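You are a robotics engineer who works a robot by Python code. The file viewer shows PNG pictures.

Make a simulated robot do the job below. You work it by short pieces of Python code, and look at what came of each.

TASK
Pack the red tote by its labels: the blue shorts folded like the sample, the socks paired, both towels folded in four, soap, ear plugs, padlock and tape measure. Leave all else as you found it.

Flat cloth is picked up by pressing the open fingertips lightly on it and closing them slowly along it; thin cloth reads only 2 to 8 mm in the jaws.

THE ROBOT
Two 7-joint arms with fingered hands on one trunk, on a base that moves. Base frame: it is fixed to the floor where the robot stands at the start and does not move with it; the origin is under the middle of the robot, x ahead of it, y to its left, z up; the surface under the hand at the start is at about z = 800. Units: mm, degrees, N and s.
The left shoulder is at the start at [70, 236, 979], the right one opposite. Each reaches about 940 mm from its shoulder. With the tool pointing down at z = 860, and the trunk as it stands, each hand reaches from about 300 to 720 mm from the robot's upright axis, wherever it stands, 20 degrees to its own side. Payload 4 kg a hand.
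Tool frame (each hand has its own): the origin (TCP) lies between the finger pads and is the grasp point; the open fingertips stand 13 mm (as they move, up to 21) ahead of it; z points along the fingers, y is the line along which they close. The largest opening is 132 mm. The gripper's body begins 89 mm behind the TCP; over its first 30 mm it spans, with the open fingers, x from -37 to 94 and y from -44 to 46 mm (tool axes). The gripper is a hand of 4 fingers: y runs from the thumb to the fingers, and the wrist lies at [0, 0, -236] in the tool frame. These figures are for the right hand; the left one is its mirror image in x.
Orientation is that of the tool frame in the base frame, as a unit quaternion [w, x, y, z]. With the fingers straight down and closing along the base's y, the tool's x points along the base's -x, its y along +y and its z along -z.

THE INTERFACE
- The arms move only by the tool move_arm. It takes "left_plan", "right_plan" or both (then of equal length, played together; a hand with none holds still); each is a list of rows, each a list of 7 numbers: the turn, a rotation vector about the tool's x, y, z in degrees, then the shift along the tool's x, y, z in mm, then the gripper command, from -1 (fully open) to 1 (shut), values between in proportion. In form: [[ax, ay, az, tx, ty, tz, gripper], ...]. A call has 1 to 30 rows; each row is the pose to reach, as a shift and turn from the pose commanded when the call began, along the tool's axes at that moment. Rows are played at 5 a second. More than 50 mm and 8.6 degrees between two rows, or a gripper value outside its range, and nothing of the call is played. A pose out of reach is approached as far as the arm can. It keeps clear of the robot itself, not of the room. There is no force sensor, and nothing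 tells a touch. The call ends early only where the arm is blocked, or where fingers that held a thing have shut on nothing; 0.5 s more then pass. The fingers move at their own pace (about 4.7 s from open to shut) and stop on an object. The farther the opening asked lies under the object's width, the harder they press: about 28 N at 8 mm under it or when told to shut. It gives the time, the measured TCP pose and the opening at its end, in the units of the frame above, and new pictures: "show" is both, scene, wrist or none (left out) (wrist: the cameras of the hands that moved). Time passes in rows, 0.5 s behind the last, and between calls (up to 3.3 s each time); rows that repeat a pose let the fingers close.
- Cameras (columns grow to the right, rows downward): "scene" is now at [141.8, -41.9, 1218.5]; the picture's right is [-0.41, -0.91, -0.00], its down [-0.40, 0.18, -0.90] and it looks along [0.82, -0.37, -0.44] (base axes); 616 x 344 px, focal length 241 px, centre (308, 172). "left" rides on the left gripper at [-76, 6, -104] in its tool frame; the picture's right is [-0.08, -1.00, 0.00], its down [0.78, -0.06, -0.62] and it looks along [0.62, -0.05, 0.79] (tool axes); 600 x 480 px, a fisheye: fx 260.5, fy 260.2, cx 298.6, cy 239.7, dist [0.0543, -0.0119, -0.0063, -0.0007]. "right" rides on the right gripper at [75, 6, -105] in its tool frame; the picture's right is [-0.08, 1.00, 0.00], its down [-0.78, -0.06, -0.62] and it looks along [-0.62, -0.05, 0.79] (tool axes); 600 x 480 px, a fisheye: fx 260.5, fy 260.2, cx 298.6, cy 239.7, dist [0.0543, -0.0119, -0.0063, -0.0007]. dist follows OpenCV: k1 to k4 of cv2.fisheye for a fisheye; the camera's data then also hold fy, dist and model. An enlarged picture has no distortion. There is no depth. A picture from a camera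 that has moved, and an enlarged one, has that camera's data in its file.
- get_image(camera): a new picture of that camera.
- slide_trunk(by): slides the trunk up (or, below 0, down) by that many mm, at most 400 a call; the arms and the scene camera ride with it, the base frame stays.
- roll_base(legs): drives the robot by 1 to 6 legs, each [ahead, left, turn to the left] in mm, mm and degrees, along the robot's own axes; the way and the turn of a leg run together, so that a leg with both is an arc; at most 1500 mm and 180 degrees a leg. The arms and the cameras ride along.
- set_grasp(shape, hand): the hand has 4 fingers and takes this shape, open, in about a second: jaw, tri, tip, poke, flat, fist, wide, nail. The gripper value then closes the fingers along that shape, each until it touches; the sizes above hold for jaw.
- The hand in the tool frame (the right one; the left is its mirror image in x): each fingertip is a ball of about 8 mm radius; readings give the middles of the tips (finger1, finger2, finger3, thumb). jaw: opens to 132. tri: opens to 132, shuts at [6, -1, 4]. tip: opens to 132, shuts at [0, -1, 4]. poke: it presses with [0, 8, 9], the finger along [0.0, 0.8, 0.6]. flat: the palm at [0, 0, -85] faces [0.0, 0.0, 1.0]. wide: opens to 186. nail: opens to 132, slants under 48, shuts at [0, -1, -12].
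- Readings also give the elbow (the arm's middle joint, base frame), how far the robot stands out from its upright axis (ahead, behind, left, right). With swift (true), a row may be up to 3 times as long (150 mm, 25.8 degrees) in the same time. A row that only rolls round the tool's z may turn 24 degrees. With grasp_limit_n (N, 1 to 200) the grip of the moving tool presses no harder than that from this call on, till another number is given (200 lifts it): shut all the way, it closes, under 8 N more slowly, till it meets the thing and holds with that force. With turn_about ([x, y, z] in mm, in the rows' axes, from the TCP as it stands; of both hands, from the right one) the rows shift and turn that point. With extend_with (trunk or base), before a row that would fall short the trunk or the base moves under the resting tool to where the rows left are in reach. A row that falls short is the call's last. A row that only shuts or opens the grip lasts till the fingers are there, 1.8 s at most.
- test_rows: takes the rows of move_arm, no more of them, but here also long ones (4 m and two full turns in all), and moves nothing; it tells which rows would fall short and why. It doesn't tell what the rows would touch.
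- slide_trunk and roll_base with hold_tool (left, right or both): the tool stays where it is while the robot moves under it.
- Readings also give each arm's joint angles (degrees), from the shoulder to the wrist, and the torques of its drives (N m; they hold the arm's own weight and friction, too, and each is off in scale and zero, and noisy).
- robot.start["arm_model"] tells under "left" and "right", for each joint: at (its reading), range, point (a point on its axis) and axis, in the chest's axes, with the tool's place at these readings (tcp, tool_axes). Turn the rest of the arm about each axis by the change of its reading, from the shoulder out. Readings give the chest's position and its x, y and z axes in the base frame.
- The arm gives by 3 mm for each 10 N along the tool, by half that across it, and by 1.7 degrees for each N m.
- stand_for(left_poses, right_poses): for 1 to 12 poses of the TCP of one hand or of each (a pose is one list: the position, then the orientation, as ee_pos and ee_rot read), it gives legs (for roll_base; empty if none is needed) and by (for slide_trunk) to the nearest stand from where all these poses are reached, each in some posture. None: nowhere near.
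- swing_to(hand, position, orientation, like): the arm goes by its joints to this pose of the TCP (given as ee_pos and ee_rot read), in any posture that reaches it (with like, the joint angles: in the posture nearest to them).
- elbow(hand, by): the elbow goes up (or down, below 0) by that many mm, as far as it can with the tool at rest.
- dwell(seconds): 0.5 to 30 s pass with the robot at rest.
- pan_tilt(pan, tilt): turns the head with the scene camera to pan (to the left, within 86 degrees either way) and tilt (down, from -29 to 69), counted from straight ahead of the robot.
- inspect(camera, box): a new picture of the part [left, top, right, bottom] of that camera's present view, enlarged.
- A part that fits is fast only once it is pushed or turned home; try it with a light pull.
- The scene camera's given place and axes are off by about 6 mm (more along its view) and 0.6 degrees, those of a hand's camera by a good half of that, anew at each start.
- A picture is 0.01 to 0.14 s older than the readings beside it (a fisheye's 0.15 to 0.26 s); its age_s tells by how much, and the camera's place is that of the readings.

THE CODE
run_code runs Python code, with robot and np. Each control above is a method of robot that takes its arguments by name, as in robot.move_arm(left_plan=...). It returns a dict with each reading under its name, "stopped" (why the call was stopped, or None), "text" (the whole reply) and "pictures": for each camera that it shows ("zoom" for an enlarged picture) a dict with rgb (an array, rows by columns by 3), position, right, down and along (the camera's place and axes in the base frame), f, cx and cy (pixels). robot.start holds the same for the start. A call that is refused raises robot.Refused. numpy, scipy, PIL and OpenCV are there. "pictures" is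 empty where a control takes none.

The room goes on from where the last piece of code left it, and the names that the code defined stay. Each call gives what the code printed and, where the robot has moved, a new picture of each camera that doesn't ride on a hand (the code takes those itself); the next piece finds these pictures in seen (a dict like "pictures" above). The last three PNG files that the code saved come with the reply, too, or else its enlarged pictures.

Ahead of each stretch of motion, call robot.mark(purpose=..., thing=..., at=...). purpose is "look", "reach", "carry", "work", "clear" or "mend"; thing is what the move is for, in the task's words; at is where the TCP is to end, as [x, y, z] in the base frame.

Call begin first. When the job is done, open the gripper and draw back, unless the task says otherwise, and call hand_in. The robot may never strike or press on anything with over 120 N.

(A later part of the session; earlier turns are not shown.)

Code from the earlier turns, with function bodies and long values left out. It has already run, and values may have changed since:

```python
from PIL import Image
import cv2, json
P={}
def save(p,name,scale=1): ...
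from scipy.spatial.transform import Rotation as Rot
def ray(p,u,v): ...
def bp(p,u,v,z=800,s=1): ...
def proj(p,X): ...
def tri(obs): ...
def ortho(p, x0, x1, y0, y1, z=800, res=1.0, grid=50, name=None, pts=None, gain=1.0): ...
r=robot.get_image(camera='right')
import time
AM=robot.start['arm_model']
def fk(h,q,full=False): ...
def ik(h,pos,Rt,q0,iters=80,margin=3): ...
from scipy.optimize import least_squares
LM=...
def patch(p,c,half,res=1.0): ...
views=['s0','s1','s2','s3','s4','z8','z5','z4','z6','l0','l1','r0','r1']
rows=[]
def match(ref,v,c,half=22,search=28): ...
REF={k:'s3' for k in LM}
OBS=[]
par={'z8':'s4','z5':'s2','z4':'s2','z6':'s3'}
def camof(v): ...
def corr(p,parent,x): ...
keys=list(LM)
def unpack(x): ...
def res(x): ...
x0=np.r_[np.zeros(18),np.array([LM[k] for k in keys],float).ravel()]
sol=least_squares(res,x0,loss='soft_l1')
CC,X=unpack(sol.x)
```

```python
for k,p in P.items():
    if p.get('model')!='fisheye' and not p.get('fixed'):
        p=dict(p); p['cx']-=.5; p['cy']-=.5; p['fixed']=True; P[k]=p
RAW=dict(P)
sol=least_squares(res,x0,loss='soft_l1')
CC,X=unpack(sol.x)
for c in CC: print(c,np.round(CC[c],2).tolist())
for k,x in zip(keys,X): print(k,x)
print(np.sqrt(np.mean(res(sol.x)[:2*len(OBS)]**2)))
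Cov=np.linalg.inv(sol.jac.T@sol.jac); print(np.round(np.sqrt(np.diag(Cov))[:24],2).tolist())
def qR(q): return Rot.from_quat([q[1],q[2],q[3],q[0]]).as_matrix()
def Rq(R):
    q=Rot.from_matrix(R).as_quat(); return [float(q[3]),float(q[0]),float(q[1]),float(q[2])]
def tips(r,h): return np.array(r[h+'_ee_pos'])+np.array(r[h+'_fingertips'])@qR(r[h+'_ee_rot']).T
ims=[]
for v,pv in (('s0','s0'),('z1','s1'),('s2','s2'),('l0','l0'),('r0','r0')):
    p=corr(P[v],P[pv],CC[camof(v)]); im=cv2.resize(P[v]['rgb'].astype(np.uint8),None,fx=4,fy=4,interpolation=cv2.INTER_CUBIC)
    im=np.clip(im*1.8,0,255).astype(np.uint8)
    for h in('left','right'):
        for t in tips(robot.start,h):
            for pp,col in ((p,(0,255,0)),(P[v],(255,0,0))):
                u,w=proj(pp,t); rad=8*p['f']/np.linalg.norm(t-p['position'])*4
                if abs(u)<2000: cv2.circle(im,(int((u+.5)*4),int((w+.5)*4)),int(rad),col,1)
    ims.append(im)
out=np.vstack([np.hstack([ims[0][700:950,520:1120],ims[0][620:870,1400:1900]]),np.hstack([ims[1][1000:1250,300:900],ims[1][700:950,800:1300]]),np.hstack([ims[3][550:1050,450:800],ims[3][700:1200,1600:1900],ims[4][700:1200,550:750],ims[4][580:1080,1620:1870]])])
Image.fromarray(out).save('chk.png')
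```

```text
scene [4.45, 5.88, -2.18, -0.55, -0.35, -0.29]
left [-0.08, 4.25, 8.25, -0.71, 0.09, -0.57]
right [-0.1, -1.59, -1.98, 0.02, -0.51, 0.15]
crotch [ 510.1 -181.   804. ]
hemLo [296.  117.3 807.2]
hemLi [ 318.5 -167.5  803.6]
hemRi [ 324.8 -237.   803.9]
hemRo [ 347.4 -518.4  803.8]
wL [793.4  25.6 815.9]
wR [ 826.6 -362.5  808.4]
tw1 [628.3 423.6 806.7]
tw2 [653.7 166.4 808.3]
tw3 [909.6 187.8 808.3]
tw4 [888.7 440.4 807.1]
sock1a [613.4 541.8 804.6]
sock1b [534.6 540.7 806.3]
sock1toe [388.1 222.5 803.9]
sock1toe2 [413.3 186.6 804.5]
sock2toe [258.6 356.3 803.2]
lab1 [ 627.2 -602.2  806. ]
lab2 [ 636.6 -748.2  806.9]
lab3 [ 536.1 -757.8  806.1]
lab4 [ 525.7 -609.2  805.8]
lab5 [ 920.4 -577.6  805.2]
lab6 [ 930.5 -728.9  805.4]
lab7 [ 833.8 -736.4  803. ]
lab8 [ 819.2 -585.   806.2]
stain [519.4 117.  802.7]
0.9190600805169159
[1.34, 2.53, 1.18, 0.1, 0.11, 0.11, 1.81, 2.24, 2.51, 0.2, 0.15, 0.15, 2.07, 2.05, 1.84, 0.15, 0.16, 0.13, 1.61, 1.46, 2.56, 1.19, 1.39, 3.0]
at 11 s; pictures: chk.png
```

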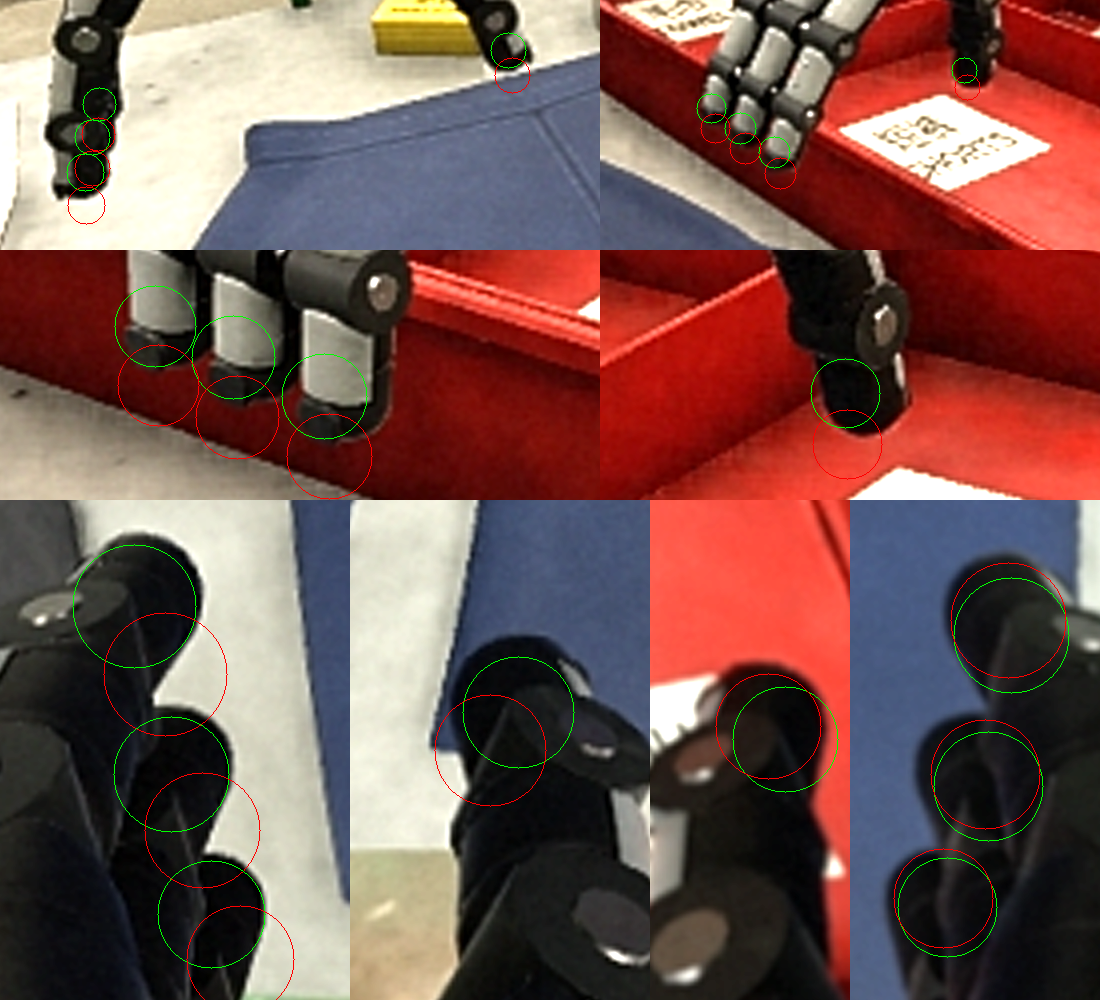

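```python
par.update({'z1':'s1','z2':'s1','z3':'s2','z7':'s3','z7g':'s3','z9':'s4','z10':'s4','z11':'s4'})
for k in RAW: P[k]=corr(RAW[k],RAW[par.get(k,k)],CC[camof(k)])
def fixp(p):
    p=dict(p)
    if p.get('model')!='fisheye': p['cx']-=.5; p['cy']-=.5
    return p
def wr(p,name,scale=2,gain=1.0):
    im=Image.fromarray(np.clip(np.asarray(p['rgb'])*gain,0,255).astype(np.uint8))
    if scale!=1: im=im.resize((int(im.width*scale),int(im.height*scale)),Image.LANCZOS)
    im.save(name+'.png')
def shot(cam,name,scale=2,gain=1.0,write=True):
    p=fixp(robot.get_image(camera=cam)['pictures'][cam]); RAW[name]=p
    P[name]=corr(p,p,CC[cam])
    if write: wr(p,name,scale,gain)
    return P[name]
def zoom(cam,box,name,scale=2,gain=1.0,write=True):
    pa=robot.get_image(camera=cam)['pictures'][cam]
    p=fixp(robot.inspect(camera=cam,box=[int(b) for b in box])['pictures']['zoom']); RAW[name]=p
    P[name]=corr(p,pa,CC[cam])
    if write: wr(p,name,scale,gain)
    return P[name]
def zoomat(cam,X,half,name,scale=2,gain=1.0,write=True):
    p=shot(cam,'_tmp',write=False); u,v=proj(p,np.array(X,float)); H,W=p['rgb'].shape[:2]
    w=half*p['f']/np.linalg.norm(np.array(X)-p['position'])
    if cam=='scene': w/=max(0.5,float((np.array(X)-p['position'])@p['along']/np.linalg.norm(np.array(X)-p['position'])))**1.5
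    h=w*H/W
    b=[max(0,u-w),max(0,v-h),min(W,u+w),min(H,v+h)]
    return zoom(cam,b,name,scale,gain,write)
ortho('s3',200,1100,-600,900,z=805,res=1.2,name='o_s3',gain=1.2)
ortho('s4',200,1100,-1200,300,z=805,res=1.2,name='o_s4',gain=1.2)
print('rim',tri([('z8',722,601,2),('z1',366,314,1),('s0',958,458,2),('r0',303,145,2),('l1',951,358,2),('r1',480,126,2)]))
print('rim',tri([('z8',1067,254,2),('z1',521,156,1),('s0',1171,344,2),('r1',113,278,2)]))
print('rim',tri([('z8',165,243,2),('s1',359,265,2),('s0',647,283,2),('r1',584,558,2),('s3',1086,388,2)]))
print('rim far right',bp('z8',555,38,z=896,s=2))
print('cross top',tri([('z8',637,213,2),('z1',273,167,1),('r1',306,442,2)]))
print('cross bottom',bp('z10',510,492,z=805,s=2),'div end',bp('z10',765,313,z=805,s=2),bp('z10',62,258,z=805,s=2),bp('z10',320,112,z=805,s=2))
print('sign',tri([('s3',842,210,2),('s4',212,260,2)]),tri([('s3',1117,257,2),('s4',442,171,2),('s0',603,174,2)]),tri([('s3',1068,320,2),('s4',458,229,2),('s0',603,243,2)]))
print('post',bp('z7',848,230,z=802,s=2),bp('z7',32,38,z=802,s=2))
print('table',bp('s3',471,247,802,2),bp('s3',243,470,802,2),bp('l1',136,379,802,2),bp('s4',944,235,802,2))
```

```text
rim (array([ 348.1, -525.4,  887.5]), [5.4, 1.6, 2.1, 1.7, 1.7, 1.8])
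rim (array([  392.8, -1086. ,   882. ]), [1.4, 1.0, 0.9, 2.3])
rim (array([ 955.1, -477.3,  883.8]), [2.3, 1.6, 0.8, 1.5, 1.0])
rim far right [  981.5 -1016.9   896. ]
cross top (array([ 718.3, -867.8,  858.8]), [1.1, 3.4, 3.7])
cross bottom [ 713.4 -862.2  805. ] div end [  727.  -1050.7   805. ] [ 974.  -841.5  805. ] [  987.7 -1027.3   805. ]
sign (array([ 959.4,   -1.6, 1105.6]), [0.8, 0.8]) (array([1028. , -411.1, 1088.3]), [1.9, 1.2, 2.7]) (array([1026.4, -413. ,  957. ]), [4.9, 3.4, 1.6])
post [1028. -378.  802.] [998.5 -19.6 802. ]
table [935.9 839.9 802. ] [234.5 781.7 802. ] [185.3 785.5 802. ] [  362.7 -1478.    802. ]
at 11 s; pictures: o_s3.png, o_s4.png
```

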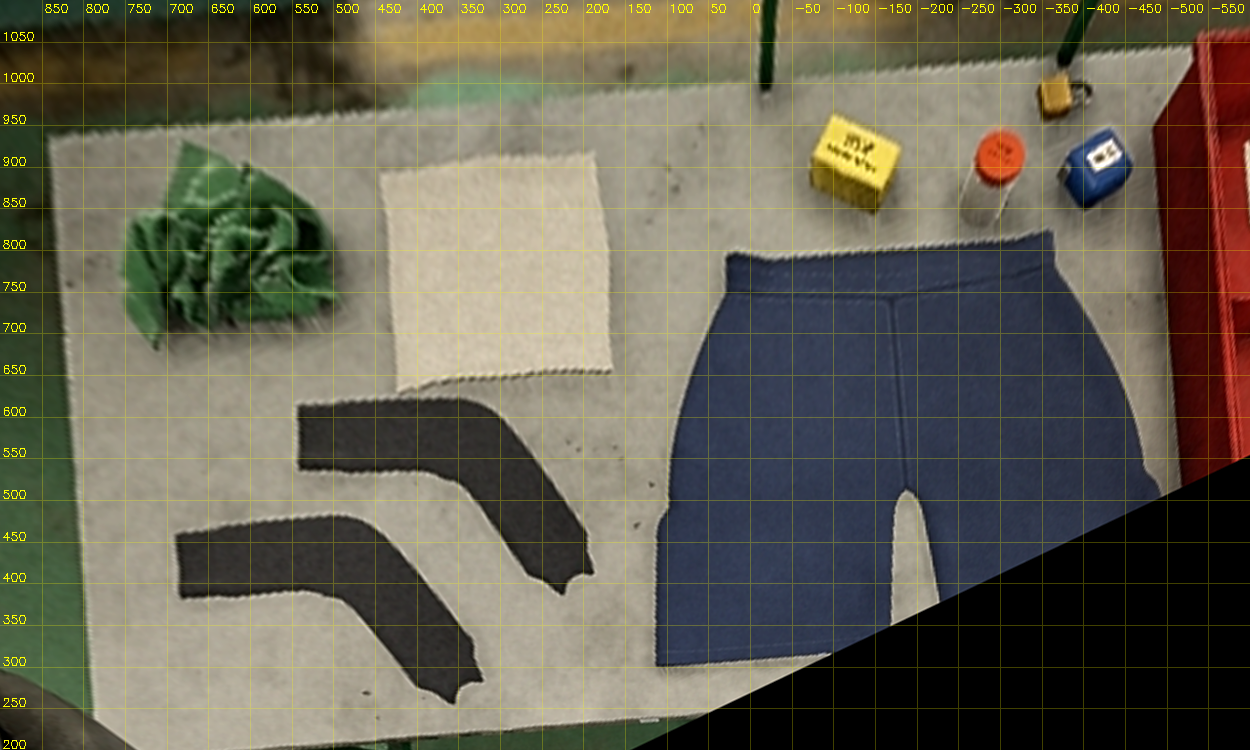

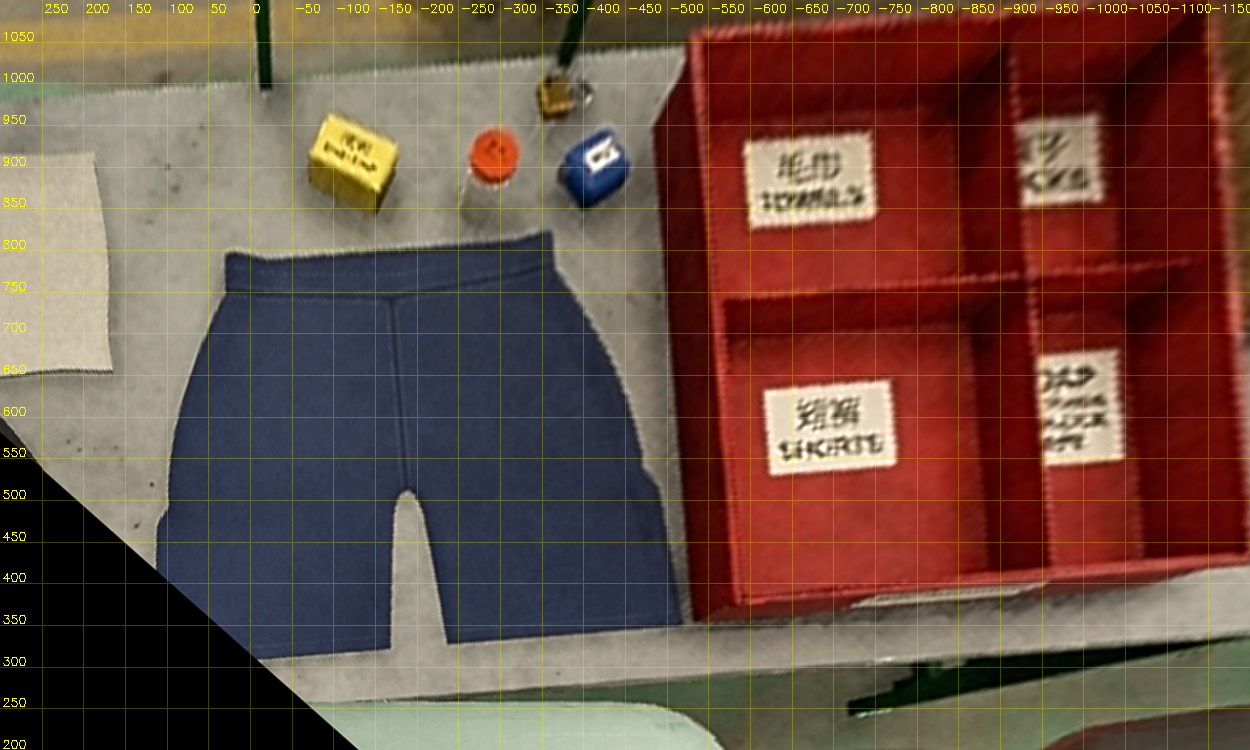

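```python
TH=4.5
def Rz(a): return Rot.from_euler('z',a,degrees=True).as_matrix()
def Rx(a): return Rot.from_euler('x',a,degrees=True).as_matrix()
def Ry(a): return Rot.from_euler('y',a,degrees=True).as_matrix()
RT=Rz(TH)
def toB(p): return RT@np.array(p,float)
def toT(p): return RT.T@np.array(p,float)
def camT(p):
    q=dict(p)
    for a in('position','right','down','along'): q[a]=toT(p[a])
    return q
for k in list(P): P[k]=camT(P[k])   # from now on all pictures are in the bench frame
def shot(cam,name,scale=2,gain=1.0,write=True):
    p=fixp(robot.get_image(camera=cam)['pictures'][cam]); RAW[name]=p
    P[name]=camT(corr(p,p,CC[cam]))
    if write: wr(p,name,scale,gain)
    return P[name]
def zoom(cam,box,name,scale=2,gain=1.0,write=True):
    pa=robot.get_image(camera=cam)['pictures'][cam]
    p=fixp(robot.inspect(camera=cam,box=[int(b) for b in box])['pictures']['zoom']); RAW[name]=p
    P[name]=camT(corr(p,pa,CC[cam]))
    if write: wr(p,name,scale,gain)
    return P[name]
RD=np.array([[-1,0,0],[0,1,0],[0,0,-1.]])
def down(yaw=0,tu=0,tv=0):
    # yaw 0: closing along v with fingers at +v. tu: fingers lean to +u, tv: fingers lean to +v
    return Rx(tv)@Ry(-tu)@Rz(yaw)@RD
def segd(p1,q1,p2,q2):
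    t=np.linspace(0,1,9)[:,None]; A=p1+t*(q1-p1); B=p2+t*(q2-p2)
    return np.linalg.norm(A[:,None]-B[None],axis=-1).min()
def caps(h,q):
    p,R,pts,ax=fk(h,q,True); cam=p+R@np.array([75 if h=='right' else -75,6,-105.])
    return [(pts[1],pts[3],60),(pts[3],pts[4],55),(pts[4],pts[5],55),(pts[5],p-R[:,2]*100,50),(p-R[:,2]*100,p,40),(cam,cam,25)]
def bodyclear(cs):
    d=1e9
    for a,b,r in cs[1:]:
        X=a+np.linspace(0,1,7)[:,None]*(b-a)
        e=np.maximum(np.abs(X-[10,0,-20])-[155,150,140],0); d=min(d,np.linalg.norm(e,axis=1).min()-r)
    for a,b,r in cs:
        X=a+np.linspace(0,1,7)[:,None]*(b-a); d=min(d,np.linalg.norm(X-[50,0,240],axis=1).min()-100-r)
    return d
def armclear(c1,c2): return min(segd(a,b,c,d)-r-s for a,b,r in c1 for c,d,s in c2)
def chestpose(st,pos,R):
    Rb=Rz(st[2]); return Rb.T@(np.array(pos,float)-[st[0],st[1],st[3]]),Rb.T@R
rng=np.random.default_rng(0)
def iks(h,st,pos,R,n=14):
    p,Rc=chestpose(st,pos,R); out=[]; rg=np.array(AM[h]['range'])
    for i in range(n):
        q0=AM[h]['at'] if i==0 else rng.uniform(rg[:,0],rg[:,1])
        q,e=ik(h,p,Rc,q0,iters=50)
        if e<2: out.append(q)
    return out
def both(st,L,Rr,n=14):
    A=[(q,caps('left',q)) for q in iks('left',st,*L,n=n)]; B=[(q,caps('right',q)) for q in iks('right',st,*Rr,n=n)]
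    best=(-999,None,None)
    for qa,ca in A:
        ba=bodyclear(ca)
        for qb,cb in B:
            d=min(armclear(ca,cb),ba,bodyclear(cb))
            if d>best[0]: best=(d,qa,qb)
    return len(A),len(B),best
for st in [(100,300,-45,1080),(100,330,-45,1080),(60,300,-45,1080),(60,250,-35,1080),(120,350,-55,1080),(80,280,-45,1150)]:
    print(st,both(st,((760,-70,820),down(0)),((340,55,820),down(0))))
print('end')
for st in [(100,-30,-45,1080),(100,-100,-45,1080),(100,20,-45,1080)]:
    print(st,both(st,((760,-320,820),down(0)),((340,-440,820),down(0))))
ortho('s3',250,1000,-600,250,z=805,res=0.8,name='o_s3',gain=1.3)
ortho('l1',250,750,-600,250,z=805,res=0.8,name='o_l1',gain=1.3)
```

```text
(100, 300, -45, 1080) (0, 2, (-999, None, None))
(100, 330, -45, 1080) (1, 4, (np.float64(116.88841634459163), array([  67.4,   -4.1,   -1.6,   40.1,   -0.4, -107.7,  139.8]), array([105.7,  16.9, -95.4, 124.8, -80.5,  12. ,  63.2])))
(60, 300, -45, 1080) (6, 2, (np.float64(111.32376295924124), array([  74.1,    1.5,    7.9,   26.8,  -34. , -103.2,  164.6]), array([106.9,   8.6, -96.7, 116.9, -78.6,  13.2,  63.7])))
(60, 250, -35, 1080) (4, 1, (np.float64(86.33033249399318), array([ 82.2,  -4.6,   1.6,  11.1, -34. , -94.1, 163.3]), array([105. ,  11.9, -93.5, 125.3, -81. ,  11.9,  78.9])))
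(120, 350, -55, 1080) (4, 2, (np.float64(126.35551644190662), array([ 106.2,    9.8, -144. ,   38.4,  -67.7,   49.3,  -94.2]), array([ 116.9,    9.1, -106.4,  120.8,  -66. ,   16.9,   56.4])))
(80, 280, -45, 1150) (4, 3, (np.float64(112.06355803918976), array([  71. ,    4.6,    6.6,   21.4,  -62.6,  -95.5, -169. ]), array([ 96. ,   6.7, -98.8, 119.1, -79.9,   1.4,  67. ])))
end
(100, -30, -45, 1080) (3, 1, (np.float64(175.05350695399233), array([ 113.9,   17.7, -138.7,   61.8,  -63.4,   38.8,  -91.6]), array([ 107.5,   31.1, -102.4,  114.5,  -80.8,   12.4,   37.7])))
(100, -100, -45, 1080) (2, 2, (np.float64(160.31619653314345), array([ 119.1,   30. , -137.3,   77.4,  -64.3,   31. ,  -91.1]), array([ 119. ,   21.8, -113.1,  122.5,  -65.8,   16.7,   53.7])))
(100, 20, -45, 1080) (3, 2, (np.float64(175.05329989489638), array([ 108.7,    6.8, -143.8,   45.1,  -63.2,   48.5,  -93.8]), array([ 108.5,   34. , -105.5,  108.2,  -80.5,   13.1,   28.2])))
at 11 s; pictures: o_s3.png, o_l1.png
```

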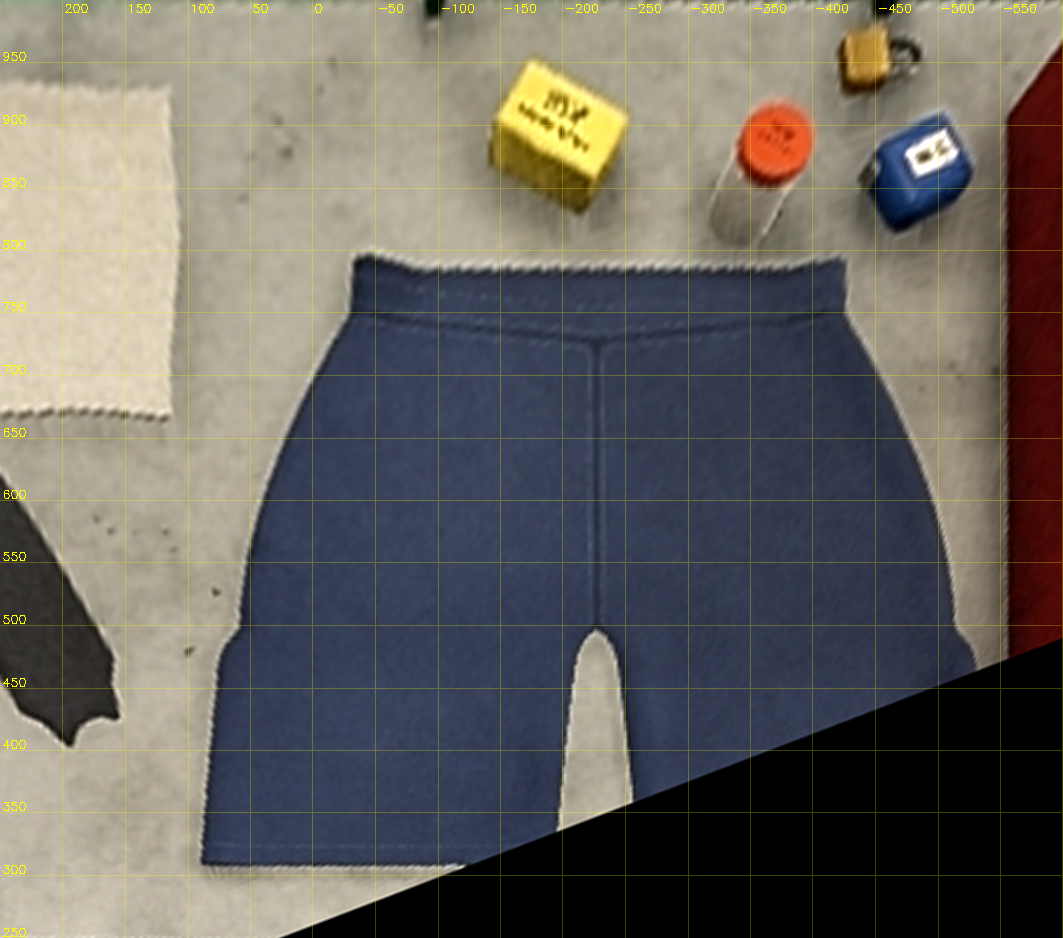

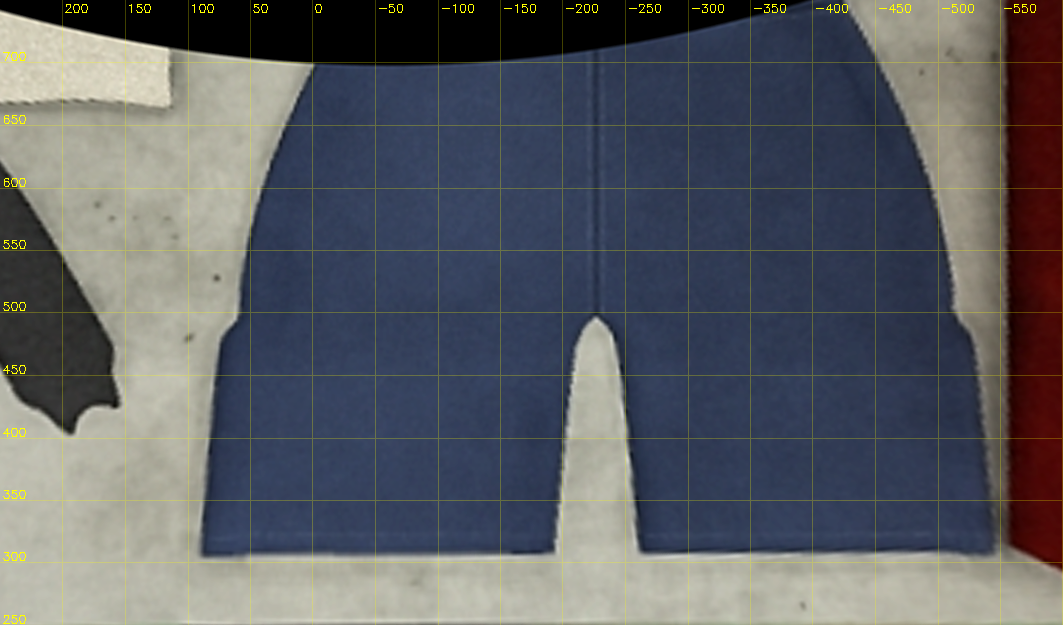

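```python
from scipy.interpolate import PchipInterpolator
S=dict(r) if 'left_ee_pos' in r else None
S=robot.get_image(camera='scene'); print([k for k in S.keys()])
print('left table corner',bp('l1',100,512,z=780,s=2),'pallet',bp('l1',700,568,z=100,s=2),bp('l1',850,562,z=100,s=2),'wood pallet',bp('l1',985,570,z=50,s=2))
print('leg',bp('s2',413,628,z=0,s=2),bp('s1',770,450,z=0,s=2),bp('s4',833,410,z=0,s=2))
```

```text
['stopped', 'text', 'taken', 'pictures']
left table corner [-113.  1191.7  780. ] pallet [-979.7 -474.5  100. ] [ -965.9 -1121.9   100. ] wood pallet [-1134.8 -2004.3    50. ]
leg [275.2 738.6   0. ] [  284.6 -1480.1     0. ] [  280.2 -1477.3     0. ]
at 11 s; pictures: none, as the robot has not moved
```

```python
ST={'r':None}
CMD={}; OP={'left':132.,'right':132.}
def meas(h,r=None):
    r=r or ST['r']; return toT(r[h+'_ee_pos']),RT.T@qR(r[h+'_ee_rot'])
def stance(r=None):
    r=r or ST['r']; b=r['robot x, y, heading']; p=toT([b[0],b[1],0]); return np.array([p[0],p[1],b[2]-TH,r['chest position'][2]])
def sync(hs=('left','right')):
    for h in hs: CMD[h]=meas(h)
def rep(r=None):
    r=r or ST['r']
    print('t',r['t'],'stopped',r['stopped'],'stance',stance(r))
    for h in('left','right'):
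        p,R=meas(h,r); s=' %s %s open %.1f'%(h,p,r[h+'_opening'])
        if h in CMD: s+=' d=%s dR=%s'%(p-CMD[h][0],np.degrees(Rot.from_matrix(R@CMD[h][1].T).as_rotvec()))
        print(s,'q',np.round(r[h+'_joint angles']).astype(int).tolist(),'tq',np.round(r[h+'_joint torques'][:4],1).tolist())
def tipsT(h,r=None):
    r=r or ST['r']; p,R=meas(h,r); return p+np.array(r[h+'_fingertips'])@R.T
def mark(purpose,thing,at): robot.mark(purpose=purpose,thing=thing,at=[round(float(x),1) for x in toB(at)])
def drive(u,v,hd,hold=None,via=None):
    st=stance() if ST['r'] else np.array([*toT([2.5,-2,0])[:2],0.1-TH,1329])
    legs=[]; cur=st[:3].copy()
    for tg in (via or [])+[(u,v,hd)]:
        d=Rz(cur[2]).T@[tg[0]-cur[0],tg[1]-cur[1],0]; a=tg[2]-cur[2]; ar=np.radians(a)
        # a leg with way and turn is an arc: constant body velocity
        if abs(ar)>1e-3 and ARC:
            V=np.array([[np.sin(ar),-(1-np.cos(ar))],[1-np.cos(ar),np.sin(ar)]])/ar; w=np.linalg.solve(V,d[:2])
        else: w=d[:2]
        legs.append([float(w[0]),float(w[1]),float(a)]); cur=np.array(tg,float)
    kw={'hold_tool':hold} if hold else {}
    r=robot.roll_base(legs=legs,**kw); ST['r']=r; s2=stance()
    Rb=Rz(s2[2]-st[2])
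    for h in CMD:
        if hold in (h,'both'): continue
        p,R=CMD[h]; CMD[h]=(Rb@(p-[st[0],st[1],0])+[s2[0],s2[1],0],Rb@R)
    return r
def trunk(z,hold=None):
    z0=stance()[3]; kw={'hold_tool':hold} if hold else {}
    r=robot.slide_trunk(by=float(z-z0),**kw); ST['r']=r; dz=stance()[3]-z0
    for h in CMD:
        if hold in (h,'both'): continue
        CMD[h]=(CMD[h][0]+[0,0,dz],CMD[h][1])
    return r
def head(pan,tilt):
    r=robot.pan_tilt(pan=float(pan),tilt=float(tilt)); ST['r']=r; return r
def lookat(X):
    st=stance(); d=Rz(st[2]).T@(np.array(X,float)-[st[0],st[1],st[3]+245])-[100,0,0]
    return head(np.clip(np.degrees(np.arctan2(d[1],d[0])),-85,85),np.clip(np.degrees(np.arctan2(-d[2],np.hypot(d[0],d[1])-30)),-28,68))
ARC=True
mark('reach','the blue shorts',(760,-65,900))
drive(70,290,-45); rep()
```

```text
t 13.9 stopped None stance [  63.8  291.3  -45.2 1329. ]
 left [ 387.5  -70.9 1366.5] open 132.0 q [153, -6, -125, 75, -72, 70, -108] tq [13.1, 6.6, 2.7, -7.4]
 right [  84.2 -308.1 1337.2] open 132.0 q [-6, 147, 15, 99, -80, 56, 25] tq [12.6, 8.4, 6.8, -5.7]
at 14 s; pictures: scene
```

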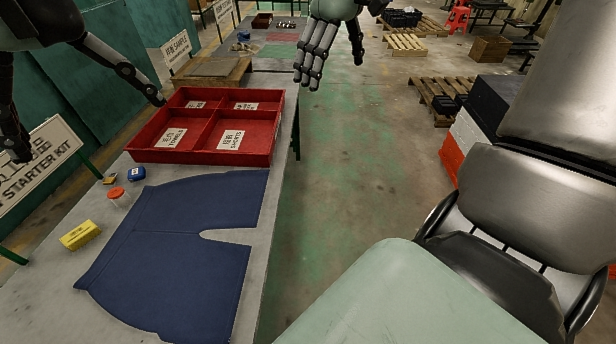

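```python
lookat((520,-130,800))
shot('scene','s5',write=False)
ortho('s5',250,1000,-600,250,z=805,res=0.8,name='o_s5',gain=1.3)
trunk(1090); sync(); rep()
def rows_for(h,wps,ns,cur=None,op0=None):
    # wps: list of (pos,R,opening); ns: rows per segment. Smooth curve through the points.
    p0,R0=cur or CMD[h]; o0=OP[h] if op0 is None else op0
    t=np.r_[0,np.cumsum(ns)].astype(float)
    ps=[p0]; rv=[np.zeros(3)]; os_=[o0]; Rs=[R0]
    for w in wps:
        ps.append(np.array(w[0],float) if w[0] is not None else ps[-1])
        Rs.append(w[1] if len(w)>1 and w[1] is not None else Rs[-1])
        v=Rot.from_matrix(R0.T@Rs[-1]).as_rotvec(); a=np.linalg.norm(v)
        if a>1e-6:
            v2=v*(a-2*np.pi)/a
            if np.linalg.norm(v2-rv[-1])<np.linalg.norm(v-rv[-1]): v=v2
        rv.append(v); os_.append(w[2] if len(w)>2 and w[2] is not None else os_[-1])
    tt=np.arange(1,int(t[-1])+1).astype(float)
    Y=np.hstack([np.array(ps),np.array(rv)])
    f=PchipInterpolator(t,Y,axis=0)(tt) if len(t)>2 else Y[0]+(Y[1]-Y[0])*(0.5*tt/t[-1]+0.25*(1-np.cos(np.pi*tt/t[-1])))[:,None]
    oo=np.interp(tt,t,os_)
    return [(f[i,:3],R0@Rot.from_rotvec(f[i,3:]).as_matrix(),oo[i]) for i in range(len(tt))]
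def enc(h,seq,cur=None):
    p0,R0=cur or CMD[h]
    return [[*map(float,np.degrees(Rot.from_matrix(R0.T@R).as_rotvec())),*map(float,R0.T@(p-p0)),float(np.clip(1-o/66,-1,1))] for p,R,o in seq]
def steps(h,seq):
    pr=[CMD[h]]+[s[:2] for s in seq]
    return max(np.linalg.norm(a[0]-b[0]) for a,b in zip(pr,pr[1:])),max(np.degrees(Rot.from_matrix(a[1].T@b[1]).magnitude()) for a,b in zip(pr,pr[1:]))
def play(seqs,**kw):
    n=len(next(iter(seqs.values())))
    if not kw.get('swift'):
        for h in seqs:
            a,b=steps(h,seqs[h]); assert a<=50 and b<=8.6,(h,a,b)
    k=int(np.ceil(n/30)); ed=np.linspace(0,n,k+1).round().astype(int)
    for i0,i1 in zip(ed,ed[1:]):
        r=robot.move_arm(**{h+'_plan':enc(h,s[i0:i1]) for h,s in seqs.items()},**kw); ST['r']=r
        for h,s in seqs.items(): CMD[h]=s[i1-1][:2]; OP[h]=s[i1-1][2]
        if r['stopped']:
            print('STOPPED',r['stopped']); print(r['text'][:600]); sync(list(seqs)); return False
        extra=[l for l in r['text'].split('\n') if l.split(':')[0] not in KNOWN]
        if extra: print('NOTE',extra)
    return True
KNOWN=set(robot.start.keys())
def go(ns,left=None,right=None,**kw):
    if np.isscalar(ns): ns=[ns]
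    return play({h:rows_for(h,w,ns) for h,w in (('left',left),('right',right)) if w is not None},**kw)
def test(ns,left=None,right=None):
    if np.isscalar(ns): ns=[ns]
    seqs={h:rows_for(h,w,ns) for h,w in (('left',left),('right',right)) if w is not None}
    for h in seqs: print(h,'max step',np.round(steps(h,seqs[h]),1))
    n=len(next(iter(seqs.values()))); idx=np.unique(np.linspace(0,n-1,min(n,30)).round().astype(int))
    r=robot.test_rows(**{h+'_plan':enc(h,[s[i] for i in idx]) for h,s in seqs.items()}); print(r['text']); return r
r=test([8,10,6],left=[((560,0,1030),down(-25)),((750,-60,900),down(0)),((755,-62,815),down(0))],right=[((190,-200,1020),down(-25)),((340,50,900),down(0)),((340,55,815),down(0))])
```

```text
t 18.8 stopped None stance [  63.8  291.3  -45.2 1090.2]
 left [ 387.2  -71.9 1128.3] open 132.0 d=[0. 0. 0.] dR=[0. 0. 0.] q [154, -6, -125, 75, -72, 71, -108] tq [13.7, 7.5, 3.2, -6.9]
 right [  83.2 -308.  1099.8] open 132.0 d=[0. 0. 0.] dR=[0. 0. 0.] q [-6, 147, 15, 98, -80, 56, 25] tq [12.5, 8.6, 7.2, -5.3]
left max step [29.7  3.3]
right max step [40.4  3.3]
left hand would fall short: row 16, 17, 18, 19, 20, 21, 22, 23, 24 (row 16: joint 3 at its end (1 is at the shoulder); short by 21.0 mm and 2.0 degrees; another posture of the arm reaches the last pose; with extend_with the robot looks for a place from which the rows are in reach)
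right hand would fall short: row 13, 14, 15, 16, 17, 18, 19, 20, 21, 22, 23, 24 (row 13: joint 2, 5 at its end (1 is at the shoulder); short by 31.0 mm and 2.0 degrees; another posture of the arm reaches the last pose; with extend_with the robot looks for a place from which the rows are in reach)
left fingertips at the last pose, as now bent (base frame): [[774.0, 75.0, 809.0], [751.0, 73.0, 809.0], [728.0, 71.0, 809.0], [763.0, -77.0, 810.0]]
right fingertips at the last pose, as now bent (base frame): [[306.0, 154.0, 808.0], [328.0, 156.0, 808.0], [351.0, 158.0, 808.0], [340.0, 7.0, 809.0]]
at 19 s; pictures: scene, o_s5.png
```

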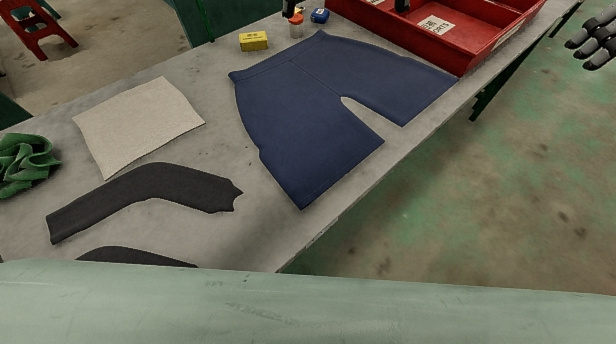

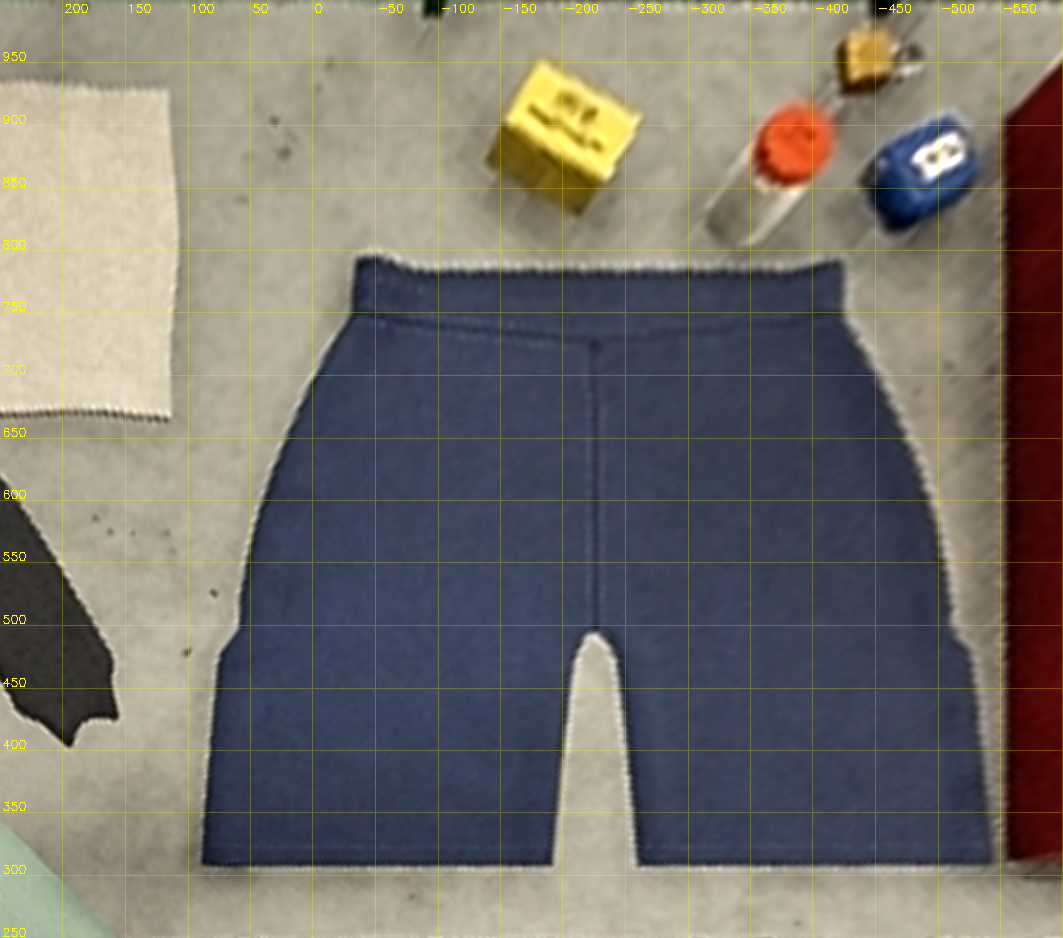

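```python
def margin(h,q):
    rg=np.array(AM[h]['range']); return np.minimum(q-rg[:,0],rg[:,1]-q)
def cost(h,q):
    rg=np.array(AM[h]['range']); m=margin(h,q); w=np.array([1,1,1,.3,1,1,1]); return (w*np.exp(-m/12)).sum()
def polish(h,p,Rc,q,it=25):
    for _ in range(it):
        pp,R,pts,axs=fk(h,q,True); J=np.vstack([np.cross(axs,pp-pts).T,200*axs.T]); n=np.linalg.svd(J)[2][-1]
        f=lambda x:cost(h,x)+0.02*max(0,30-bodyclear(caps(h,x)))
        c0=f(q); best=None
        for s in(4,-4):
            q2,e=ik(h,p,Rc,q+s*n,iters=6,margin=0.5)
            if e<1 and f(q2)<c0-1e-4: best=q2; c0=f(q2)
        if best is None: break
        q=best
    return q
def postures(h,st,pos,R,n=24):
    p,Rc=chestpose(st,pos,R); out=[]
    for q in iks(h,st,pos,R,n):
        q=polish(h,p,Rc,q)
        if all(np.abs(q-o).max()>15 for o in out): out.append(q)
    return sorted(out,key=lambda q:cost(h,q))
def showp(h,st,pos,R,n=24):
    qs=postures(h,st,pos,R,n)
    for q in qs[:4]: print('  ',h,np.round(q).astype(int).tolist(),'margin',int(margin(h,q).min()),'body',int(bodyclear(caps(h,q))),'elbow',fk(h,q,True)[2][3].round())
    if not qs: print('  ',h,'none')
    return qs
t0=time.time()
for z in(1150,1220):
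    st=(64,291,-45,z); print(z)
    for yaw in(0,180):
        print(' yaw',yaw)
        showp('left',st,(755,-62,815),down(yaw)); showp('right',st,(340,55,815),down(yaw))
print(time.time()-t0)
```

```text
1150
 yaw 0
   left [63, -1, -8, 36, 35, -101, 105] margin 13 body 177 elbow [ 391.  225. -129.]
   right [113, 2, -116, 118, -57, 9, 68] margin 24 body 130 elbow [ 394. -215.  123.]
 yaw 180
   left [73, 5, 3, 18, -54, -91, 3] margin 15 body 177 elbow [407. 270. -73.]
   left [68, -3, -7, 26, 49, -97, -88] margin 18 body 177 elbow [401. 213. -99.]
   right [114, 1, -117, 118, -56, 10, -111] margin 24 body 130 elbow [ 391. -212.  129.]
1220
 yaw 0
   left [60, -2, -2, 31, 23, -91, 115] margin 21 body 176 elbow [ 384.  224. -145.]
   right [100, 1, -118, 112, -60, -1, 64] margin 23 body 142 elbow [ 412. -212.   48.]
 yaw 180
   left [65, 4, -1, 22, -36, -86, -12] margin 19 body 177 elbow [ 395.  262. -117.]
   left [59, 2, 2, 33, -18, -92, -30] margin 22 body 177 elbow [ 382.  248. -151.]
   right [101, 0, -119, 112, -59, 0, -116] margin 23 body 142 elbow [ 411. -209.   54.]
3.3567097187042236
at 19 s; pictures: none, as the robot has not moved
```

```python
def swing(h,pos,R,like=None):
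    kw={'like':[float(x) for x in like]} if like is not None else {}
    r=robot.swing_to(hand=h,position=[float(x) for x in toB(pos)],orientation=Rq(RT@R),**kw); ST['r']=r
    CMD[h]=(np.array(pos,float),R)
    if r['stopped']: print('STOPPED',r['stopped']); sync([h])
    return r
mark('reach','the blue shorts',(760,-68,815))
trunk(1220)
st=stance()
qL=postures('left',st,(750,-66,930),down(180)); print([np.round(q).tolist() for q in qL])
qR_=postures('right',st,(340,45,930),down(0)); print([np.round(q).tolist() for q in qR_])
swing('left',(750,-66,930),down(180),like=[62,2,0,35,-15,-103,-30]); rep()
```

```text
[[79.0, 5.0, 3.0, 12.0, -61.0, -93.0, 10.0], [62.0, 0.0, -5.0, 46.0, 15.0, -109.0, -57.0]]
[[119.0, 4.0, -114.0, 119.0, -57.0, 16.0, 68.0]]
t 29.6 stopped None stance [  63.8  291.3  -45.2 1219.7]
 left [749.4 -66.1 929.6] open 132.0 d=[-0.6 -0.1 -0.4] dR=[ 0.1  0.2 -0.1] q [61, -1, 8, 48, -22, -111, -27] tq [25.1, -0.2, -0.1, 8.0]
 right [  84.3 -308.6 1227.6] open 132.0 d=[ 1.2 -0.6 -2.1] dR=[0. 0. 0.] q [-6, 147, 14, 99, -80, 56, 25] tq [13.2, 9.1, 7.1, -5.4]
at 30 s; pictures: scene
```

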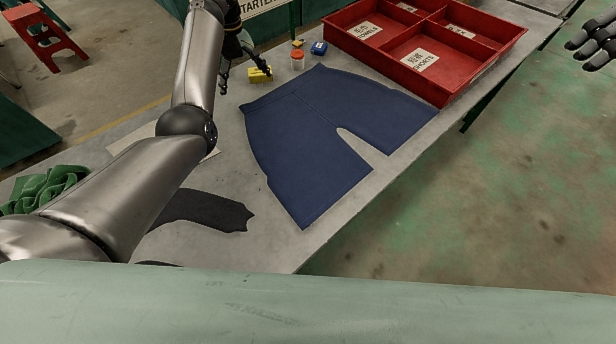

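```python
mark('reach','the blue shorts',(338,51,815))
swing('right',(340,45,930),down(0),like=[115,4,-114,119,-57,14,68]); rep()
r=test([8,8],left=[((760,-68,812),down(180)),((760,-150,920),down(180))],right=[((338,51,812),down(0)),((338,-90,970),down(0))])
shot('left','l2'); shot('right','r2')
```

```text
t 35.9 stopped None stance [  63.8  291.3  -45.2 1220.9]
 left [750.9 -65.2 929.8] open 132.0 d=[ 0.9  0.8 -0.2] dR=[ 0.1  0.2 -0.1] q [61, -1, 8, 48, -22, -111, -27] tq [25.0, -0.1, -0.1, 7.5]
 right [340.   45.2 930.3] open 132.0 d=[-0.   0.2  0.3] dR=[-0.1  0.1  0.2] q [117, 5, -112, 121, -60, 14, 68] tq [20.3, 4.4, 9.2, -2.2]
left max step [29.9  0. ]
right max step [44.  0.]
left hand would fall short: row 13, 14, 15, 16 (row 13: the arm is stretched; short by 10.0 mm and 0.0 degrees; no clear posture reaches the last pose from here; it does with the base 100.0 mm ahead and 0.0 to the left; it does with the tool turned by [-19.0, -23.0, 0.0] degrees about the base axes; with extend_with the robot looks for a place from which the rows are in reach)
left fingertips at the last pose, as now bent (base frame): [[752.0, -165.0, 915.0], [775.0, -164.0, 915.0], [798.0, -162.0, 915.0], [763.0, -14.0, 916.0]]
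right fingertips at the last pose, as now bent (base frame): [[315.0, 9.0, 965.0], [338.0, 11.0, 965.0], [361.0, 12.0, 965.0], [350.0, -138.0, 966.0]]
at 36 s; pictures: scene, l2.png, r2.png
```

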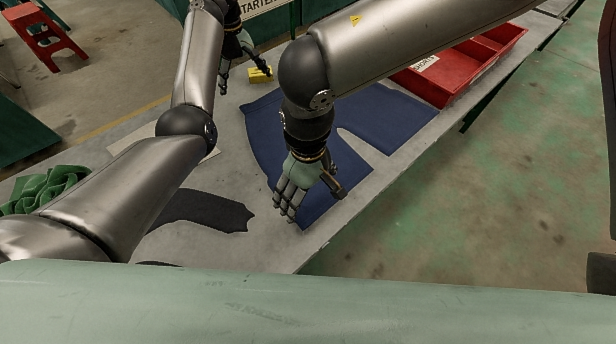

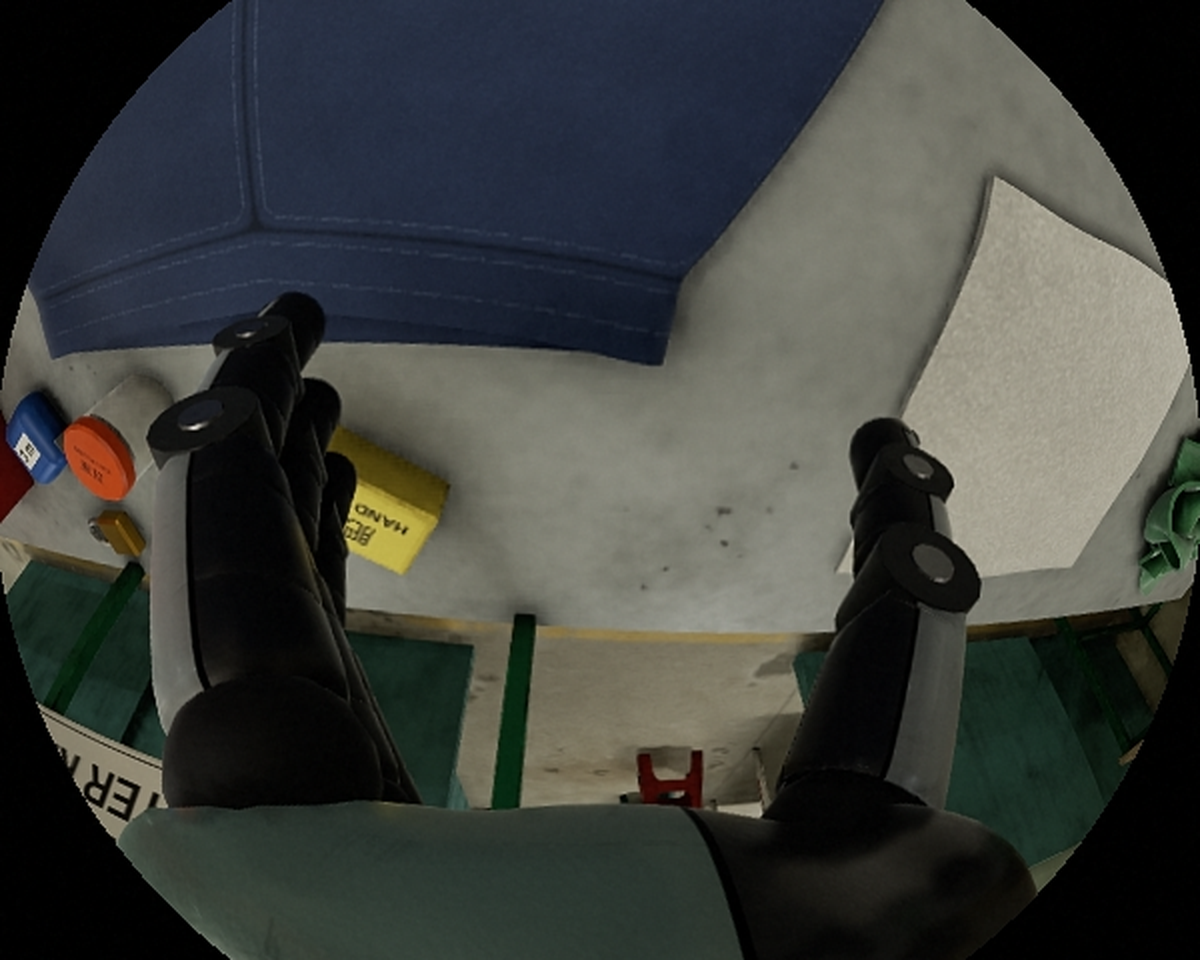

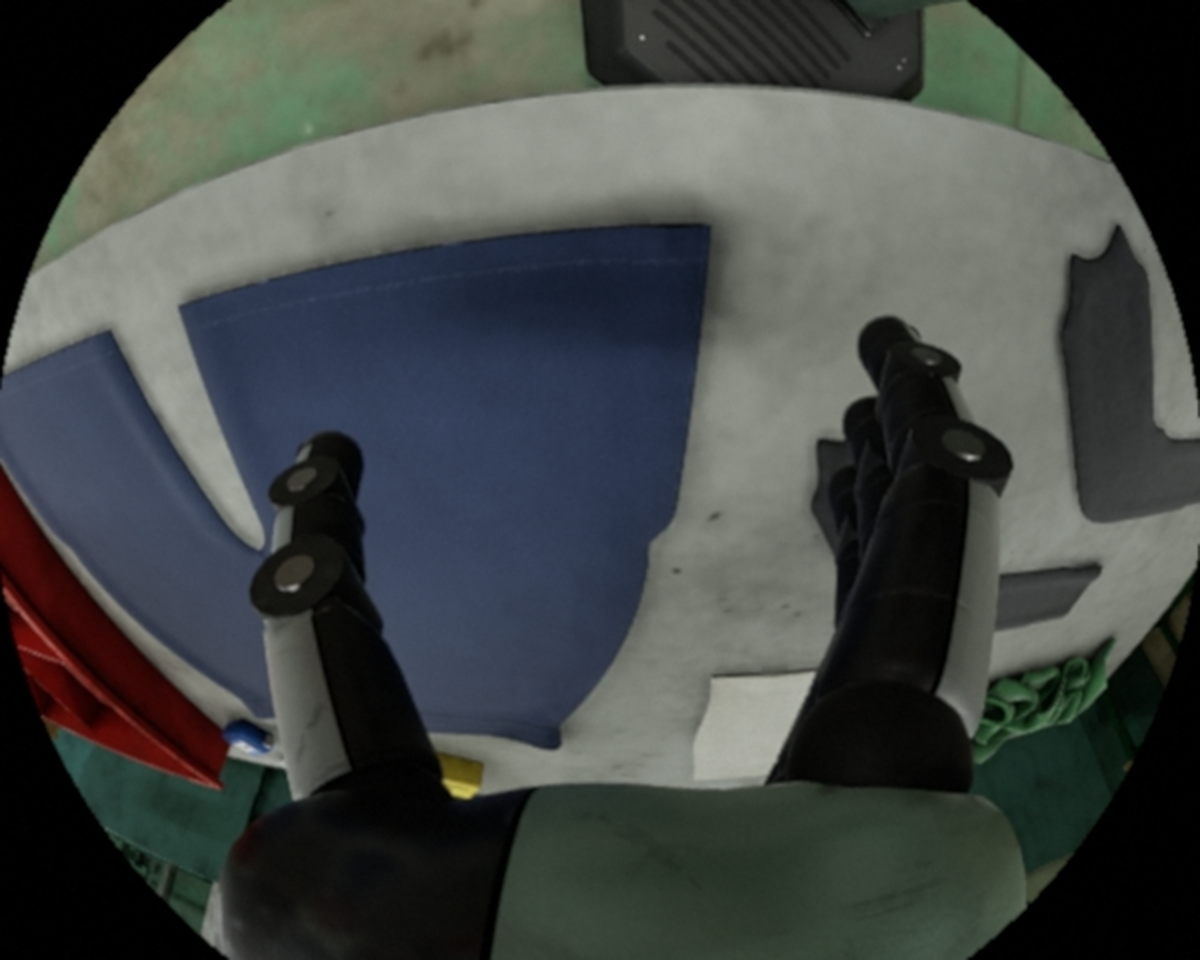

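```python
print('waist corner',bp('l2',662,364,812,2),bp('l2',681,281,808,2),'hem corner',bp('r2',710,226,807,2))
go(16,left=[((760,-68,834),down(180),44)],right=[((338,51,834),down(0),44)]); rep()
for h in('left','right'): print(h,ST['r'][h+'_fingertips'],tipsT(h)[:,2]-8)
shot('left','l3'); shot('right','r3')
```

```text
waist corner [787.3 -32.3 812. ] [748.3 -29.1 808. ] hem corner [307.7  93.  807. ]
NOTE ["left joints allow a turn about the tool's z of: [170.0, -250.0]", "right joints allow a turn about the tool's z of: [110.0, -230.0]"]
t 40.3 stopped None stance [  63.8  291.3  -45.2 1219.5]
 left [759.4 -68.  834. ] open 43.8 d=[-0.6  0.  -0. ] dR=[ 0.1  0.3 -0.1] q [60, 1, 3, 36, -20, -96, -27] tq [25.1, 0.2, 0.5, 7.5]
 right [337.5  51.2 834.1] open 44.2 d=[-0.5  0.2  0.1] dR=[-0.1  0.1  0.1] q [107, 0, -120, 116, -56, 2, 67] tq [20.8, 2.8, 9.9, -1.3]
left [[-23.2, 30.0, 5.9], [0.4, 30.1, 5.9], [22.9, 30.3, 4.4], [0.2, -31.6, 3.2]] [820.2 820.  821.4 822.9]
right [[22.9, 30.7, 5.0], [0.0, 30.3, 5.2], [-23.0, 29.5, 4.5], [0.2, -30.6, 3.2]] [821.1 820.8 821.5 823. ]
at 40 s; pictures: scene, l3.png, r3.png
```

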